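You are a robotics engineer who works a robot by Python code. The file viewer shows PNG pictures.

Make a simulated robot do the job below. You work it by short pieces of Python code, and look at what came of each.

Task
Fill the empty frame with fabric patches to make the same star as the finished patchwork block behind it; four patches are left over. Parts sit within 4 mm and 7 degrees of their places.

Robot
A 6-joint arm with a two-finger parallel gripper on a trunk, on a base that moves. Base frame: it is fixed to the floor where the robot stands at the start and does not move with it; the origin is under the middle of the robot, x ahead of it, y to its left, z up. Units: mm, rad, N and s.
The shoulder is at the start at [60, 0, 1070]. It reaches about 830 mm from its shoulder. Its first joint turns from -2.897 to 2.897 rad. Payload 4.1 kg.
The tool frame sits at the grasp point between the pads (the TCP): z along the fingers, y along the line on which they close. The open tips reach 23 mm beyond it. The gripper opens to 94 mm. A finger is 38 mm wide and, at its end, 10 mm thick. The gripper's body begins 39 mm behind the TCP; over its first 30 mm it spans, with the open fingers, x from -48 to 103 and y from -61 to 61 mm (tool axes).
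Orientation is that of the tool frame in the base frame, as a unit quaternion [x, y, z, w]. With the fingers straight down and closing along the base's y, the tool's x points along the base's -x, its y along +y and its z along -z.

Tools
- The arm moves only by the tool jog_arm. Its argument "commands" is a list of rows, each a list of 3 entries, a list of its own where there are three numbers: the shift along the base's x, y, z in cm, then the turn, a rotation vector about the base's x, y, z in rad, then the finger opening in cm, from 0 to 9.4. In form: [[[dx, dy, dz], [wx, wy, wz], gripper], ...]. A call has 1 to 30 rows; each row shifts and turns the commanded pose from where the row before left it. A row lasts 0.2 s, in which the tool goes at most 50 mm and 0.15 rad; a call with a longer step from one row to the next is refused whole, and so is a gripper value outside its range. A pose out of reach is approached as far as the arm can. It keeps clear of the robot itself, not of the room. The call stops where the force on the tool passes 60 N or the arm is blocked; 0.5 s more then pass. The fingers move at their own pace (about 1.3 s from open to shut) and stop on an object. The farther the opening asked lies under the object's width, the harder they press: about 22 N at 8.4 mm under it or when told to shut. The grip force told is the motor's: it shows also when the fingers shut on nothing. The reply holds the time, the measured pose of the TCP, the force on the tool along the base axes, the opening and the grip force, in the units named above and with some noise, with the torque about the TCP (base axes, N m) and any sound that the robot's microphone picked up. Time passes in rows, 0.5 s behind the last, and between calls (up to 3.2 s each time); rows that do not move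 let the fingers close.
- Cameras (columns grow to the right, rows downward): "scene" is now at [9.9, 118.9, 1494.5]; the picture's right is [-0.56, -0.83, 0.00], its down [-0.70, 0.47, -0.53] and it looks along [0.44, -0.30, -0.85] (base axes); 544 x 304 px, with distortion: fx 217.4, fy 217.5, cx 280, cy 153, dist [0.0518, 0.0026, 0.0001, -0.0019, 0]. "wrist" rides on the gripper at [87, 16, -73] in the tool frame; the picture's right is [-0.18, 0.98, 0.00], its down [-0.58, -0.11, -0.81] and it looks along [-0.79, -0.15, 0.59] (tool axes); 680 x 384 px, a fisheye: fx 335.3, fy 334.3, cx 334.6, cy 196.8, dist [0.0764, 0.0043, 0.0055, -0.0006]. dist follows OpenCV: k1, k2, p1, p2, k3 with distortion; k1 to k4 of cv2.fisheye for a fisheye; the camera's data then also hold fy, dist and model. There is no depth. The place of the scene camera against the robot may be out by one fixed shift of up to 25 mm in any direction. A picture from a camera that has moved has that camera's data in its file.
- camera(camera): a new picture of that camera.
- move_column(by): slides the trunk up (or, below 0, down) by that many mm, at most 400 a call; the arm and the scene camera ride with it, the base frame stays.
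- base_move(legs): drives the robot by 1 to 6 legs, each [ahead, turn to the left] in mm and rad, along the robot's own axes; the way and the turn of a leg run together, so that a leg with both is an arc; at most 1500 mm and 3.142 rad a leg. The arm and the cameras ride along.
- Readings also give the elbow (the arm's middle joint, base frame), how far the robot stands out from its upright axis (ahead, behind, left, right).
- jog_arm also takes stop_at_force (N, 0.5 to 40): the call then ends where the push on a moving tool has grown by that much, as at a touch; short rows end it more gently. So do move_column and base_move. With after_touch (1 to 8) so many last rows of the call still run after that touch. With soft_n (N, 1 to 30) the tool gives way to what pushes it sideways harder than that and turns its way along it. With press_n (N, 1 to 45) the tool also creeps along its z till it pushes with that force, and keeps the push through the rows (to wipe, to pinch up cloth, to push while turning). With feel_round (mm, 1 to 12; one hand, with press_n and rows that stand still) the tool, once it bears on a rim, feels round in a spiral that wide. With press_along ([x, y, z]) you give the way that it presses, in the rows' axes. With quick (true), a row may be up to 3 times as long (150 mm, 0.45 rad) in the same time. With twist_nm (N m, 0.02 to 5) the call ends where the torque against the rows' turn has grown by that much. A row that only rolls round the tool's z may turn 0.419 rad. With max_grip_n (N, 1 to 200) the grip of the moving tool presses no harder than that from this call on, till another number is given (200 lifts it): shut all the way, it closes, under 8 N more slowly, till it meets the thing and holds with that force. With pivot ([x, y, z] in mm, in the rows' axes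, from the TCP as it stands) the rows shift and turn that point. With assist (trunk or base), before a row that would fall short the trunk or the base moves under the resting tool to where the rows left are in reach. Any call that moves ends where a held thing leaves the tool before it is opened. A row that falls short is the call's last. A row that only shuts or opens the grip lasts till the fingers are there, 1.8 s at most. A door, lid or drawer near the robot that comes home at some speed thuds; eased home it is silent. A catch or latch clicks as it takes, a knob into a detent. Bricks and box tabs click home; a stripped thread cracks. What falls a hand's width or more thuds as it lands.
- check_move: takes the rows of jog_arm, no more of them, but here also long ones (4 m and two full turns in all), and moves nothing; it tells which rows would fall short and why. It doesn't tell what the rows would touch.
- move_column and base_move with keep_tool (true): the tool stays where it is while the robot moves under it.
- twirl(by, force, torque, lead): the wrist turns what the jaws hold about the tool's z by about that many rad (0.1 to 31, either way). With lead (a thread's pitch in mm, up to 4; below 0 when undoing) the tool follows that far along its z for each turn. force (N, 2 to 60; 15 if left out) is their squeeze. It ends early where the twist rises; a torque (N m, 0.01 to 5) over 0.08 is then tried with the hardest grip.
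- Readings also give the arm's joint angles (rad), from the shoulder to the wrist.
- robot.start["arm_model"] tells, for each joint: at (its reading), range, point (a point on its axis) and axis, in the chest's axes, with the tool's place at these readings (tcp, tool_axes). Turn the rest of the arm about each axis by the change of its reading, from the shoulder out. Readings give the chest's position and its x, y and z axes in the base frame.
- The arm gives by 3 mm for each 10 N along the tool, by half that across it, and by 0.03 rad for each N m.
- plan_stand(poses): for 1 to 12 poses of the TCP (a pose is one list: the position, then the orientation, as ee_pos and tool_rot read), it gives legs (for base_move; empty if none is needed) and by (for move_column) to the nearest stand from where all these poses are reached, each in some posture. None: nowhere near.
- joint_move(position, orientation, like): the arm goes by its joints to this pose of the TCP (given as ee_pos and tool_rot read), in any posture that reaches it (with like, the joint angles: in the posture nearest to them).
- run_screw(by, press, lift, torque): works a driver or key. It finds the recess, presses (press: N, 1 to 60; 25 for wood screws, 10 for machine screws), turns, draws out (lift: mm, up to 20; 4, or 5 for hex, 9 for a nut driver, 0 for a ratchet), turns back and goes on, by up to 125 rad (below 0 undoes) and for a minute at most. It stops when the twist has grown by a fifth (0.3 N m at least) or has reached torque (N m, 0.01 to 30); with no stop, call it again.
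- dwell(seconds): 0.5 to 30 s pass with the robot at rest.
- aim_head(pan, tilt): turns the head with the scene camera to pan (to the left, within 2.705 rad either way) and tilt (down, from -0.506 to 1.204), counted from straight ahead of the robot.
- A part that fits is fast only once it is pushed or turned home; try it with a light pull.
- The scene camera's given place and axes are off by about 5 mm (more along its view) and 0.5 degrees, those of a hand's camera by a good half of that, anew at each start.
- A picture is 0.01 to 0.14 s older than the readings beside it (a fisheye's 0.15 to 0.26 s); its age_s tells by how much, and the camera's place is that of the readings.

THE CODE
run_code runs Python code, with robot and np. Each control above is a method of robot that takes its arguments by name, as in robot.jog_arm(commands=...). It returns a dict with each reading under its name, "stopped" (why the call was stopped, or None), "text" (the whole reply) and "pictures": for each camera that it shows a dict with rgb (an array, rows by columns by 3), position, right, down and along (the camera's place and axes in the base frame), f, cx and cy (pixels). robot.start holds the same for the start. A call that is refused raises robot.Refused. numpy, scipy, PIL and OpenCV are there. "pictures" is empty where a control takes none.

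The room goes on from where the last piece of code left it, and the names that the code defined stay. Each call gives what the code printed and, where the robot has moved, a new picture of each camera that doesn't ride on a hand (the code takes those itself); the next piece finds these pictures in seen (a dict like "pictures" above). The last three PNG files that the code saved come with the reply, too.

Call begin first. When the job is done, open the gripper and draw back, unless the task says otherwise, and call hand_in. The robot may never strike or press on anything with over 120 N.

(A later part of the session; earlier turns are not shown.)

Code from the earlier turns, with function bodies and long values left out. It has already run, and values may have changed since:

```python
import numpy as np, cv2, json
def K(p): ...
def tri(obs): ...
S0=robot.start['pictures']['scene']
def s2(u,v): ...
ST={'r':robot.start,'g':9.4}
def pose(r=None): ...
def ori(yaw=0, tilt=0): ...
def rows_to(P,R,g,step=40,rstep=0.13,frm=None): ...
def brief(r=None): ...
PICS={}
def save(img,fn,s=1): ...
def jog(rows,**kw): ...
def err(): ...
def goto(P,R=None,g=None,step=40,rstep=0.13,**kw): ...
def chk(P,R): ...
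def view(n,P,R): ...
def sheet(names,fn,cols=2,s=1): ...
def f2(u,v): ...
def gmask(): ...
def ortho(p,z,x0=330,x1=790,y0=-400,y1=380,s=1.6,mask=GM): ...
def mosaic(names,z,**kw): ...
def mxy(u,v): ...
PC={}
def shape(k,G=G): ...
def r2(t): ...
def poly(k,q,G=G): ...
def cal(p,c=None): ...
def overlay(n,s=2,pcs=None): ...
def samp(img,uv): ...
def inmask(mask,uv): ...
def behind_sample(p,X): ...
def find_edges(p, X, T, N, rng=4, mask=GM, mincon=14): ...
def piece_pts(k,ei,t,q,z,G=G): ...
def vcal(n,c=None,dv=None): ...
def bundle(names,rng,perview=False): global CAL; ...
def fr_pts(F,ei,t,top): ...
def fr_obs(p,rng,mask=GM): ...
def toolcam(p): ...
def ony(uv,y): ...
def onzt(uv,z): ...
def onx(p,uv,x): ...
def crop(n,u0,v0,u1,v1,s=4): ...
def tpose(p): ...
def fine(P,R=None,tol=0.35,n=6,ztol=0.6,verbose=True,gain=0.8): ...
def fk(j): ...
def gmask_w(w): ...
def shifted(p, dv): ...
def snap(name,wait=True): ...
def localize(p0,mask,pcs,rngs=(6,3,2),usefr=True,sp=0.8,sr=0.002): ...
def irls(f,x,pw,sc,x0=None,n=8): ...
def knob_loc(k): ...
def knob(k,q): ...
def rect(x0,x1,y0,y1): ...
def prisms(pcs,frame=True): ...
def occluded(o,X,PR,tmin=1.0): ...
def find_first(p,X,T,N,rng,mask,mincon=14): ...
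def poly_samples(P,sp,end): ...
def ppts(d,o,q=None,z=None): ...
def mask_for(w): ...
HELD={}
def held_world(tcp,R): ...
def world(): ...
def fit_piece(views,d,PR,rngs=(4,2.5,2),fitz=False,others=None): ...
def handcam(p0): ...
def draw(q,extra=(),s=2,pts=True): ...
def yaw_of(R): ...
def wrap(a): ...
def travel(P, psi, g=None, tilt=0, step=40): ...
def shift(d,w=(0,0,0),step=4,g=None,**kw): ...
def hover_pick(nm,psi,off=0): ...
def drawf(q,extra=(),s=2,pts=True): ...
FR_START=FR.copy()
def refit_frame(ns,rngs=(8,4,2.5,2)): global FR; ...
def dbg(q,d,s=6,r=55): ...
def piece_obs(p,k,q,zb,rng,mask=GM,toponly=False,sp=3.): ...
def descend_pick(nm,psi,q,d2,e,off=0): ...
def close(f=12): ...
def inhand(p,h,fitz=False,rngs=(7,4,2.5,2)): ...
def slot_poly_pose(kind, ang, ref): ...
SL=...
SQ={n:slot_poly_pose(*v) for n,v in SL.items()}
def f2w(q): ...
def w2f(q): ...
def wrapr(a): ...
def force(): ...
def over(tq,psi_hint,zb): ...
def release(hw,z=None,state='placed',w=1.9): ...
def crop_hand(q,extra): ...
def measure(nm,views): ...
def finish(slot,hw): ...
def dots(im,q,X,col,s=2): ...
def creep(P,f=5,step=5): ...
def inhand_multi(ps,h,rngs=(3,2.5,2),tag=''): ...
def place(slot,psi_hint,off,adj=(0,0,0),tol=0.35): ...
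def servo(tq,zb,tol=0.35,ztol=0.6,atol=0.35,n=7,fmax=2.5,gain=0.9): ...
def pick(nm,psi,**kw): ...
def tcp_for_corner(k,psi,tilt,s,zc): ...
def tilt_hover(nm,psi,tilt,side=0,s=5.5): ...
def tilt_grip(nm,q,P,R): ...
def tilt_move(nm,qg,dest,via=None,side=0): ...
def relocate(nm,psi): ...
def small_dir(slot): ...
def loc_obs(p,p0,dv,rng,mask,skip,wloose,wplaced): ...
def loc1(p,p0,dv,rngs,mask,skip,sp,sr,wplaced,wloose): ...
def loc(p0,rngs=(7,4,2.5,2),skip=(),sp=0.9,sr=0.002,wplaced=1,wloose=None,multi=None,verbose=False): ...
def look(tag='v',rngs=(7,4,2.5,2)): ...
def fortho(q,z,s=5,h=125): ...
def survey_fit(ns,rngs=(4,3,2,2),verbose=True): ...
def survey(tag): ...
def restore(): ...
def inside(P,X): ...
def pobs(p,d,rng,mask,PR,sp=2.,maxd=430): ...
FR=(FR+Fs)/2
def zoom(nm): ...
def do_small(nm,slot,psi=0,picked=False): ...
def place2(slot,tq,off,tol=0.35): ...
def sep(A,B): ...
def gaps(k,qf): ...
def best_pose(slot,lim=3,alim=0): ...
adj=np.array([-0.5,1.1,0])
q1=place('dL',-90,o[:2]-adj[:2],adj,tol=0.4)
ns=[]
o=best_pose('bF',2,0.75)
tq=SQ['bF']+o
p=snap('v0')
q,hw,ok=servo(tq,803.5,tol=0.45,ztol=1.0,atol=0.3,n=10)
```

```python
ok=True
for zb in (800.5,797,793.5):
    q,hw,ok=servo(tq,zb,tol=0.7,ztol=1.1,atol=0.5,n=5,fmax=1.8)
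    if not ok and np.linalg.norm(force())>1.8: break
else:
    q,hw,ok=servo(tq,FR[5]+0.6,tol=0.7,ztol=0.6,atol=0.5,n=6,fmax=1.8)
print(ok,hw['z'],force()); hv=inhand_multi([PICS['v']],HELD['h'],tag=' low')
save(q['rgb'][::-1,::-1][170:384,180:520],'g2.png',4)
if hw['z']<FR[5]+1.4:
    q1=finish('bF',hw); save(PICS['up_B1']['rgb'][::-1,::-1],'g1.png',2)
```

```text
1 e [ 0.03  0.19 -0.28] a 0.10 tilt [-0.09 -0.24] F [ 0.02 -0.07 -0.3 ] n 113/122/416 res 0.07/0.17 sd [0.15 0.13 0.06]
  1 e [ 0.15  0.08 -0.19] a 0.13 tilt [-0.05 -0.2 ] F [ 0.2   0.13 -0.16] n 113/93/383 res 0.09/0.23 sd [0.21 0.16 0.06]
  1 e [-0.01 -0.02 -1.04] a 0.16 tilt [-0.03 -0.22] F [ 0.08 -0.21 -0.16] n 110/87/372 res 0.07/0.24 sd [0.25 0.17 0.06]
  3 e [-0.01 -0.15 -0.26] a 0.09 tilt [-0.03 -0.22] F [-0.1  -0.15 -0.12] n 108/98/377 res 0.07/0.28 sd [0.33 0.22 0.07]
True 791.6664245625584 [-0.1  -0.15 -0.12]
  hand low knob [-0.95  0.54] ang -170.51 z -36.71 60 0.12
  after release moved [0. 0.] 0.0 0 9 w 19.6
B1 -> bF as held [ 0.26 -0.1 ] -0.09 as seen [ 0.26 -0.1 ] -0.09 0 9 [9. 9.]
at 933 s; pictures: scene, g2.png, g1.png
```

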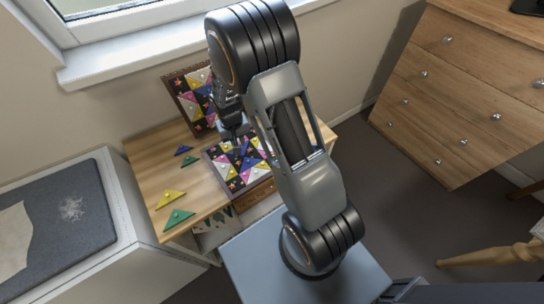

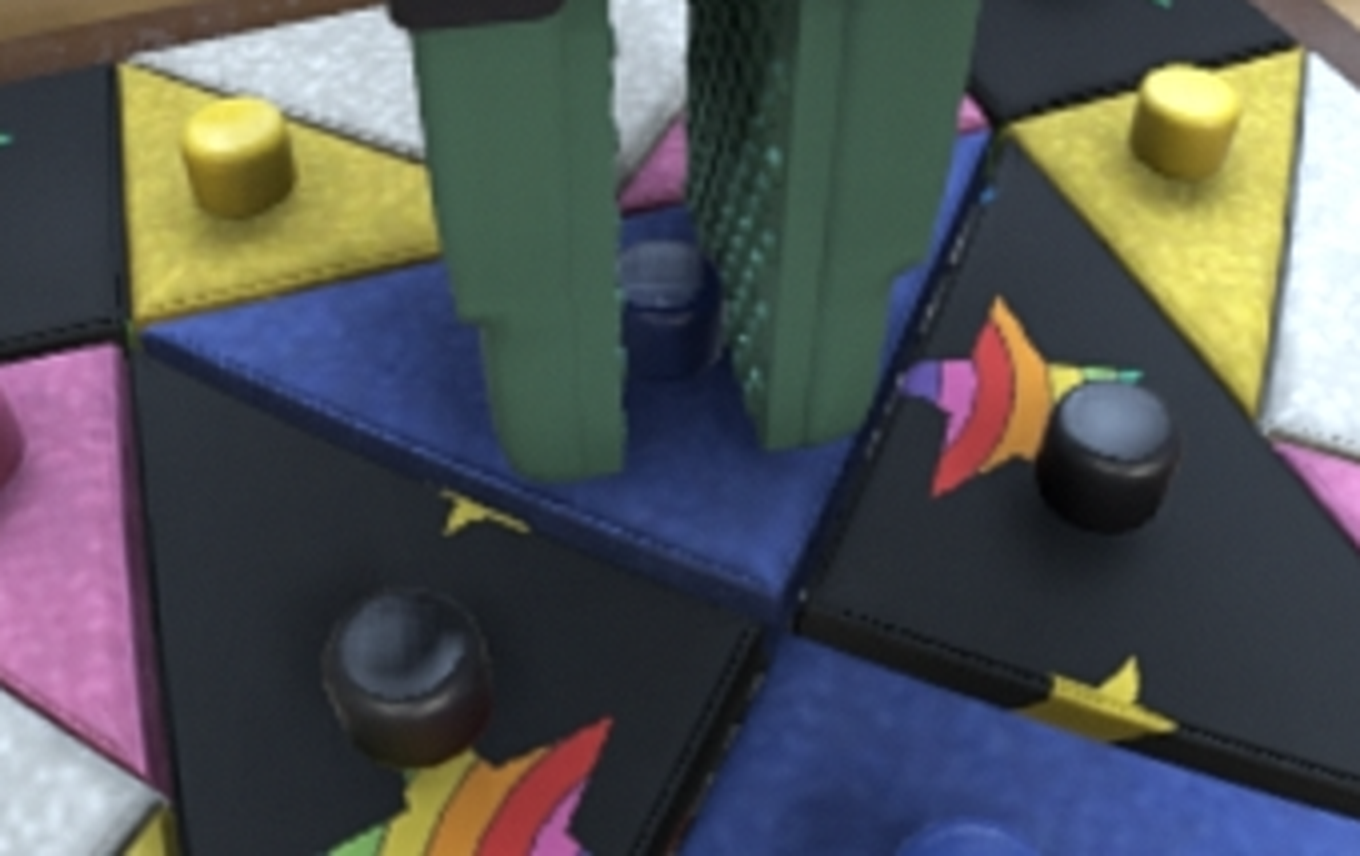

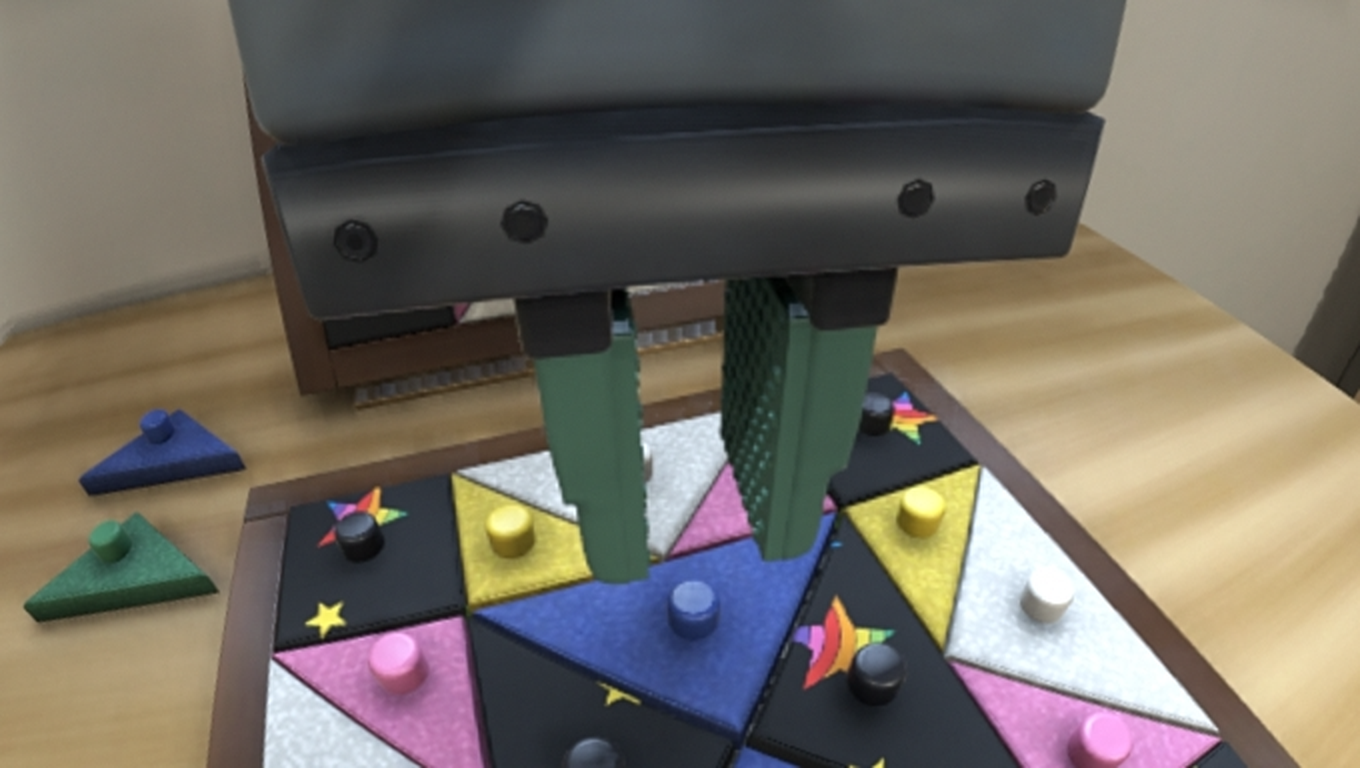

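```python
travel([440,-5,930],0,g=9.4)
travel([440,-15,1030],6,tilt=35); snap('Z0')
travel([420,-30,1000],90,tilt=33); snap('Z1')
travel([420,20,1000],-90,tilt=33); snap('Z2')
travel([470,-30,1050],10,tilt=-12); snap('Z3')
Z=[loc(PICS[n]) for n in ['Z0','Z1','Z2']]
for q in Z: print(q['info'])
s=3.2; h=125
im=fortho(Z[0],800.4,s).copy(); im2=im.copy()
for n,qf in SQ.items():
    P=(h-poly(SL[n][0],qf))*s; cv2.polylines(im2,[(P[:,::-1]*16).astype(np.int32)],True,(0,255,0),1,cv2.LINE_AA,4)
sm=cv2.resize(PICS['Z3']['rgb'][::-1,::-1][130:355,220:445],im.shape[:2],interpolation=cv2.INTER_CUBIC)
save(np.hstack([im,sm]),'g1.png'); save(im2,'g2.png',1.3); sheet(['Z0','Z1','Z2','Z3'],'sh.png')
print('frame from start',FR[:2]-FR_START[:2],np.degrees(FR[2]))
for nm in ['YL','GL','BS','GS']:
    d2,n,res,sd=measure(nm,Z); print(nm,d2['q'][:2]-PC[nm]['q'][:2],n)
```

```text
n 163/139/317 res 0.19/0.18 sd [0.49 0.49 0.45] dv [ 1.03  0.59 -0.62  0.03 -0.08  0.05]
n 99/100/199 res 0.14/0.13 sd [0.46 0.42 0.51] dv [-0.03  0.93  0.33  0.05  0.    0.03]
n 102/95/197 res 0.14/0.15 sd [0.47 0.43 0.55] dv [ 0.17  0.39  0.61  0.03 -0.02  0.01]
frame from start [-31.13   5.37] 0.8680778873185999
YL [-0.13  0.12] 13
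GL [-0.08 -0.  ] 5
BS [0. 0.] 0
GS [0. 0.] 0
at 949 s; pictures: scene, g1.png, g2.png, sh.png
```

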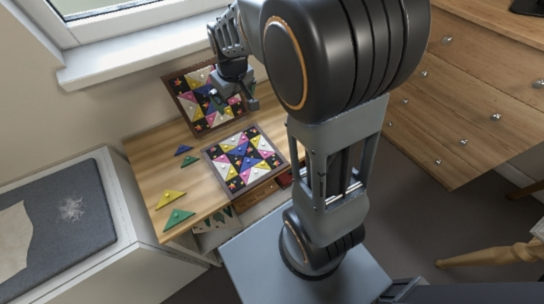

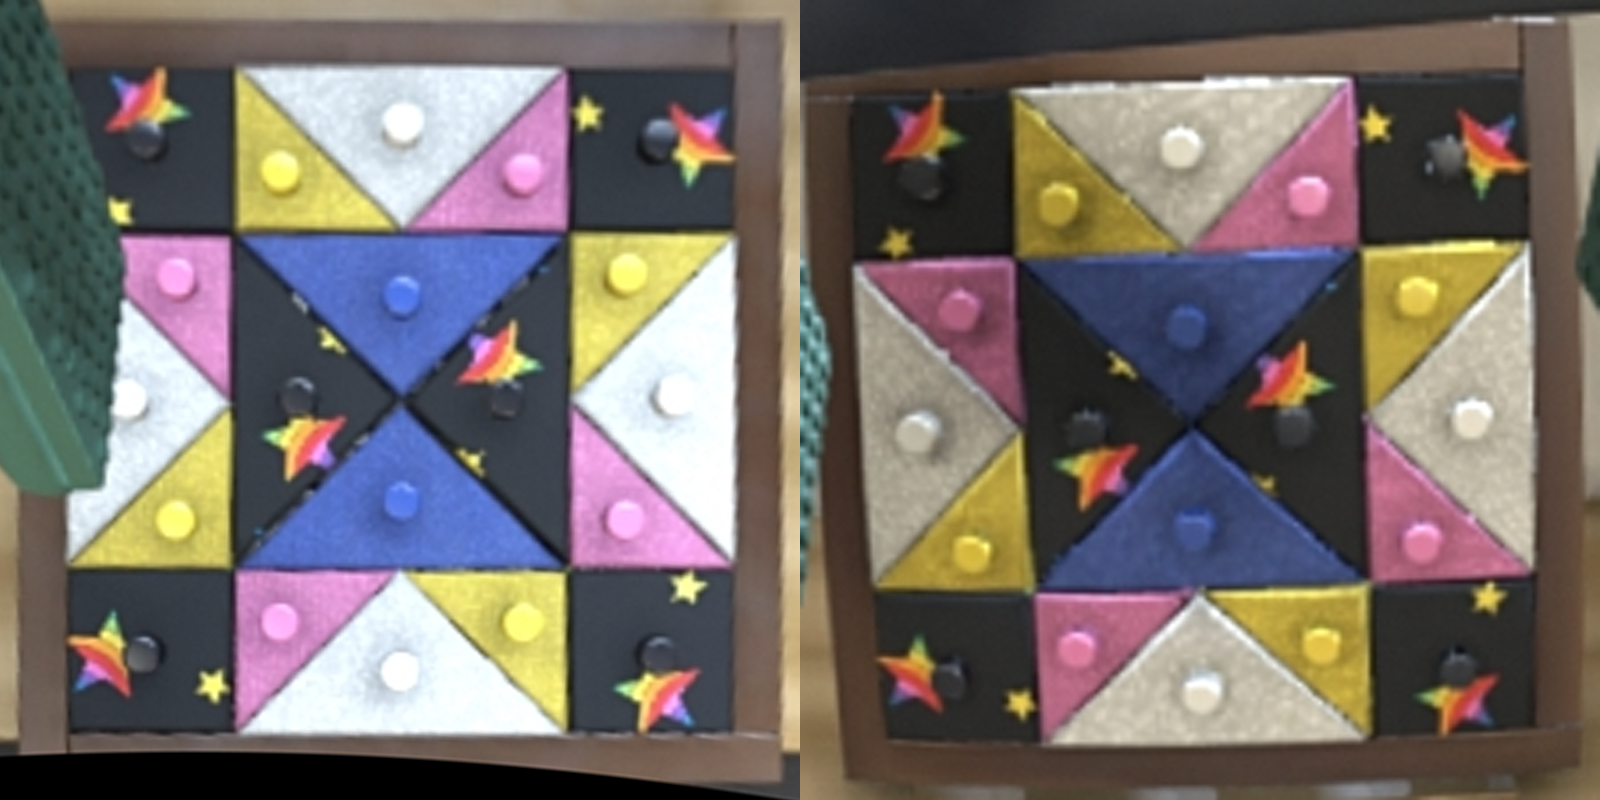

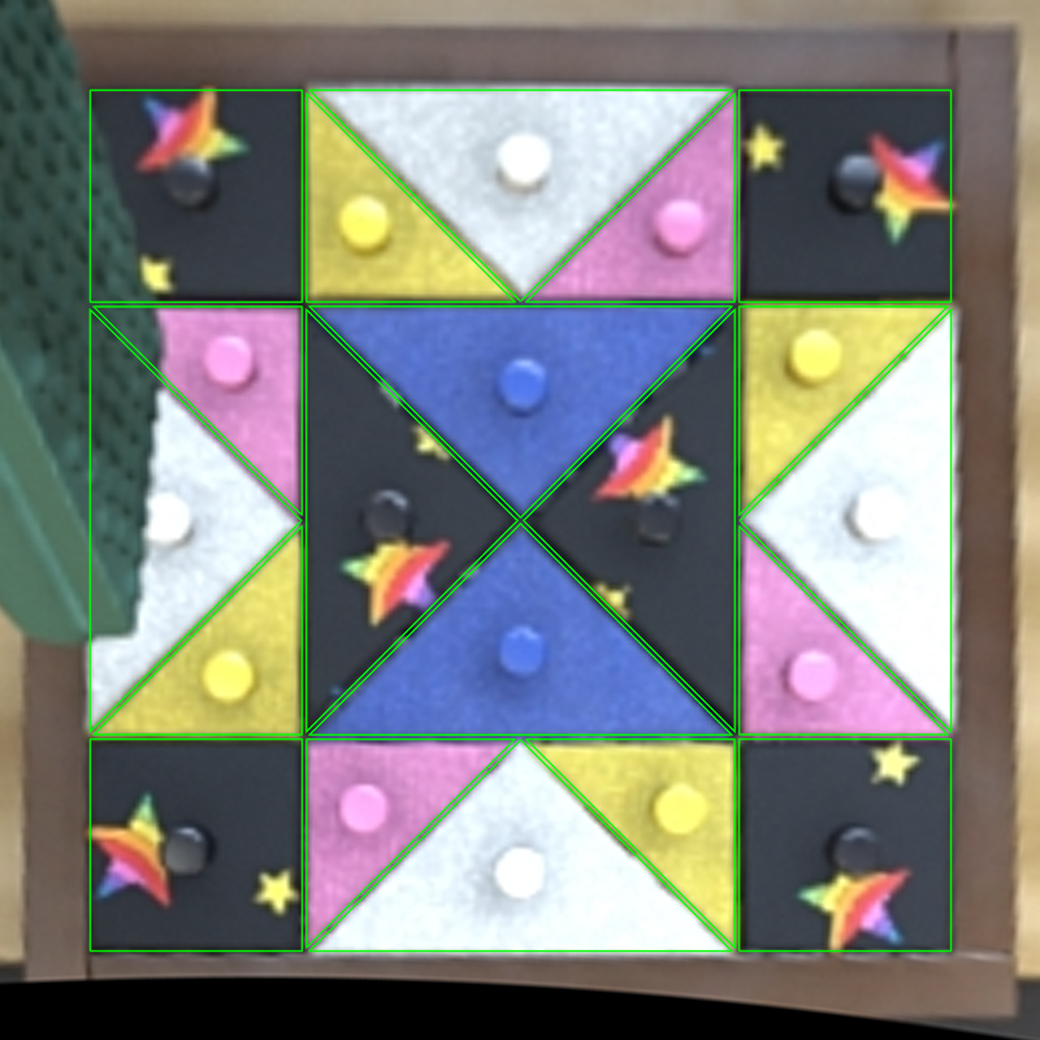

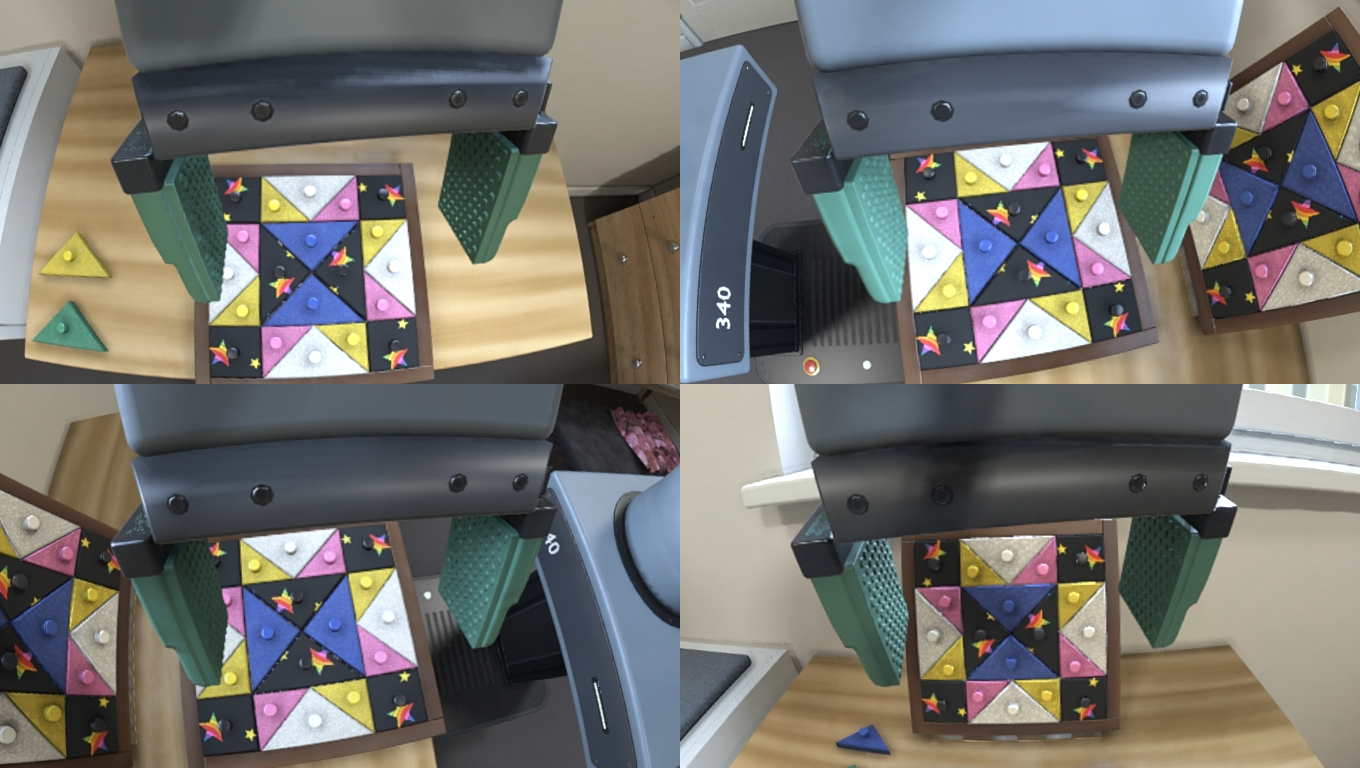

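```python
travel([400,-150,1065],0,g=9.4); travel([366,-313,1064],0); ST['r']=robot.dwell(seconds=2); brief()
s=robot.camera(camera='scene')['pictures']['scene']
a=cv2.resize(S0['rgb'][40:250,110:340],None,fx=3,fy=3,interpolation=cv2.INTER_CUBIC); b=cv2.resize(s['rgb'][40:250,110:340],None,fx=3,fy=3,interpolation=cv2.INTER_CUBIC)
save(np.hstack([a,b]),'s.png')
```

```text
t 953.5 pos [363.2, -313.8, 1065.3] q [-0.001, 1.0, 0.001, -0.002] F [-0.2, 0.3, 0.0] w 94.1 gf 0.0 j [0.803, 0.276, 0.0, 1.761, -0.002, 1.108, -0.803]
at 953 s; pictures: scene, s.png
```

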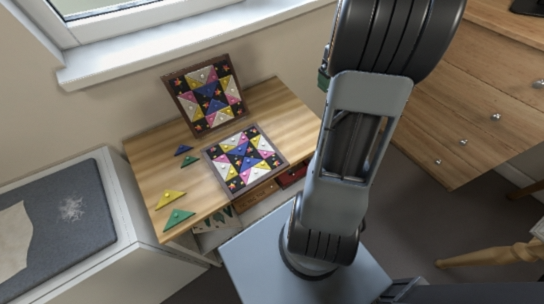

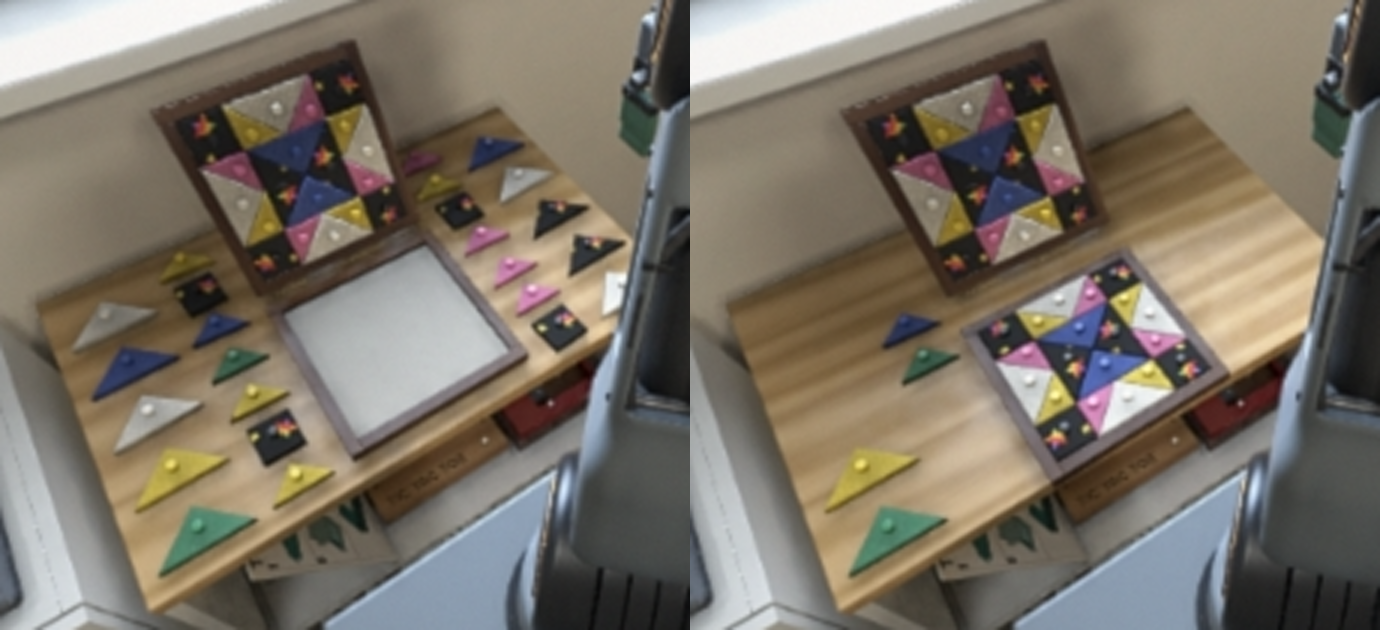

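Request:
hand_in()

```text
Handed in.
```

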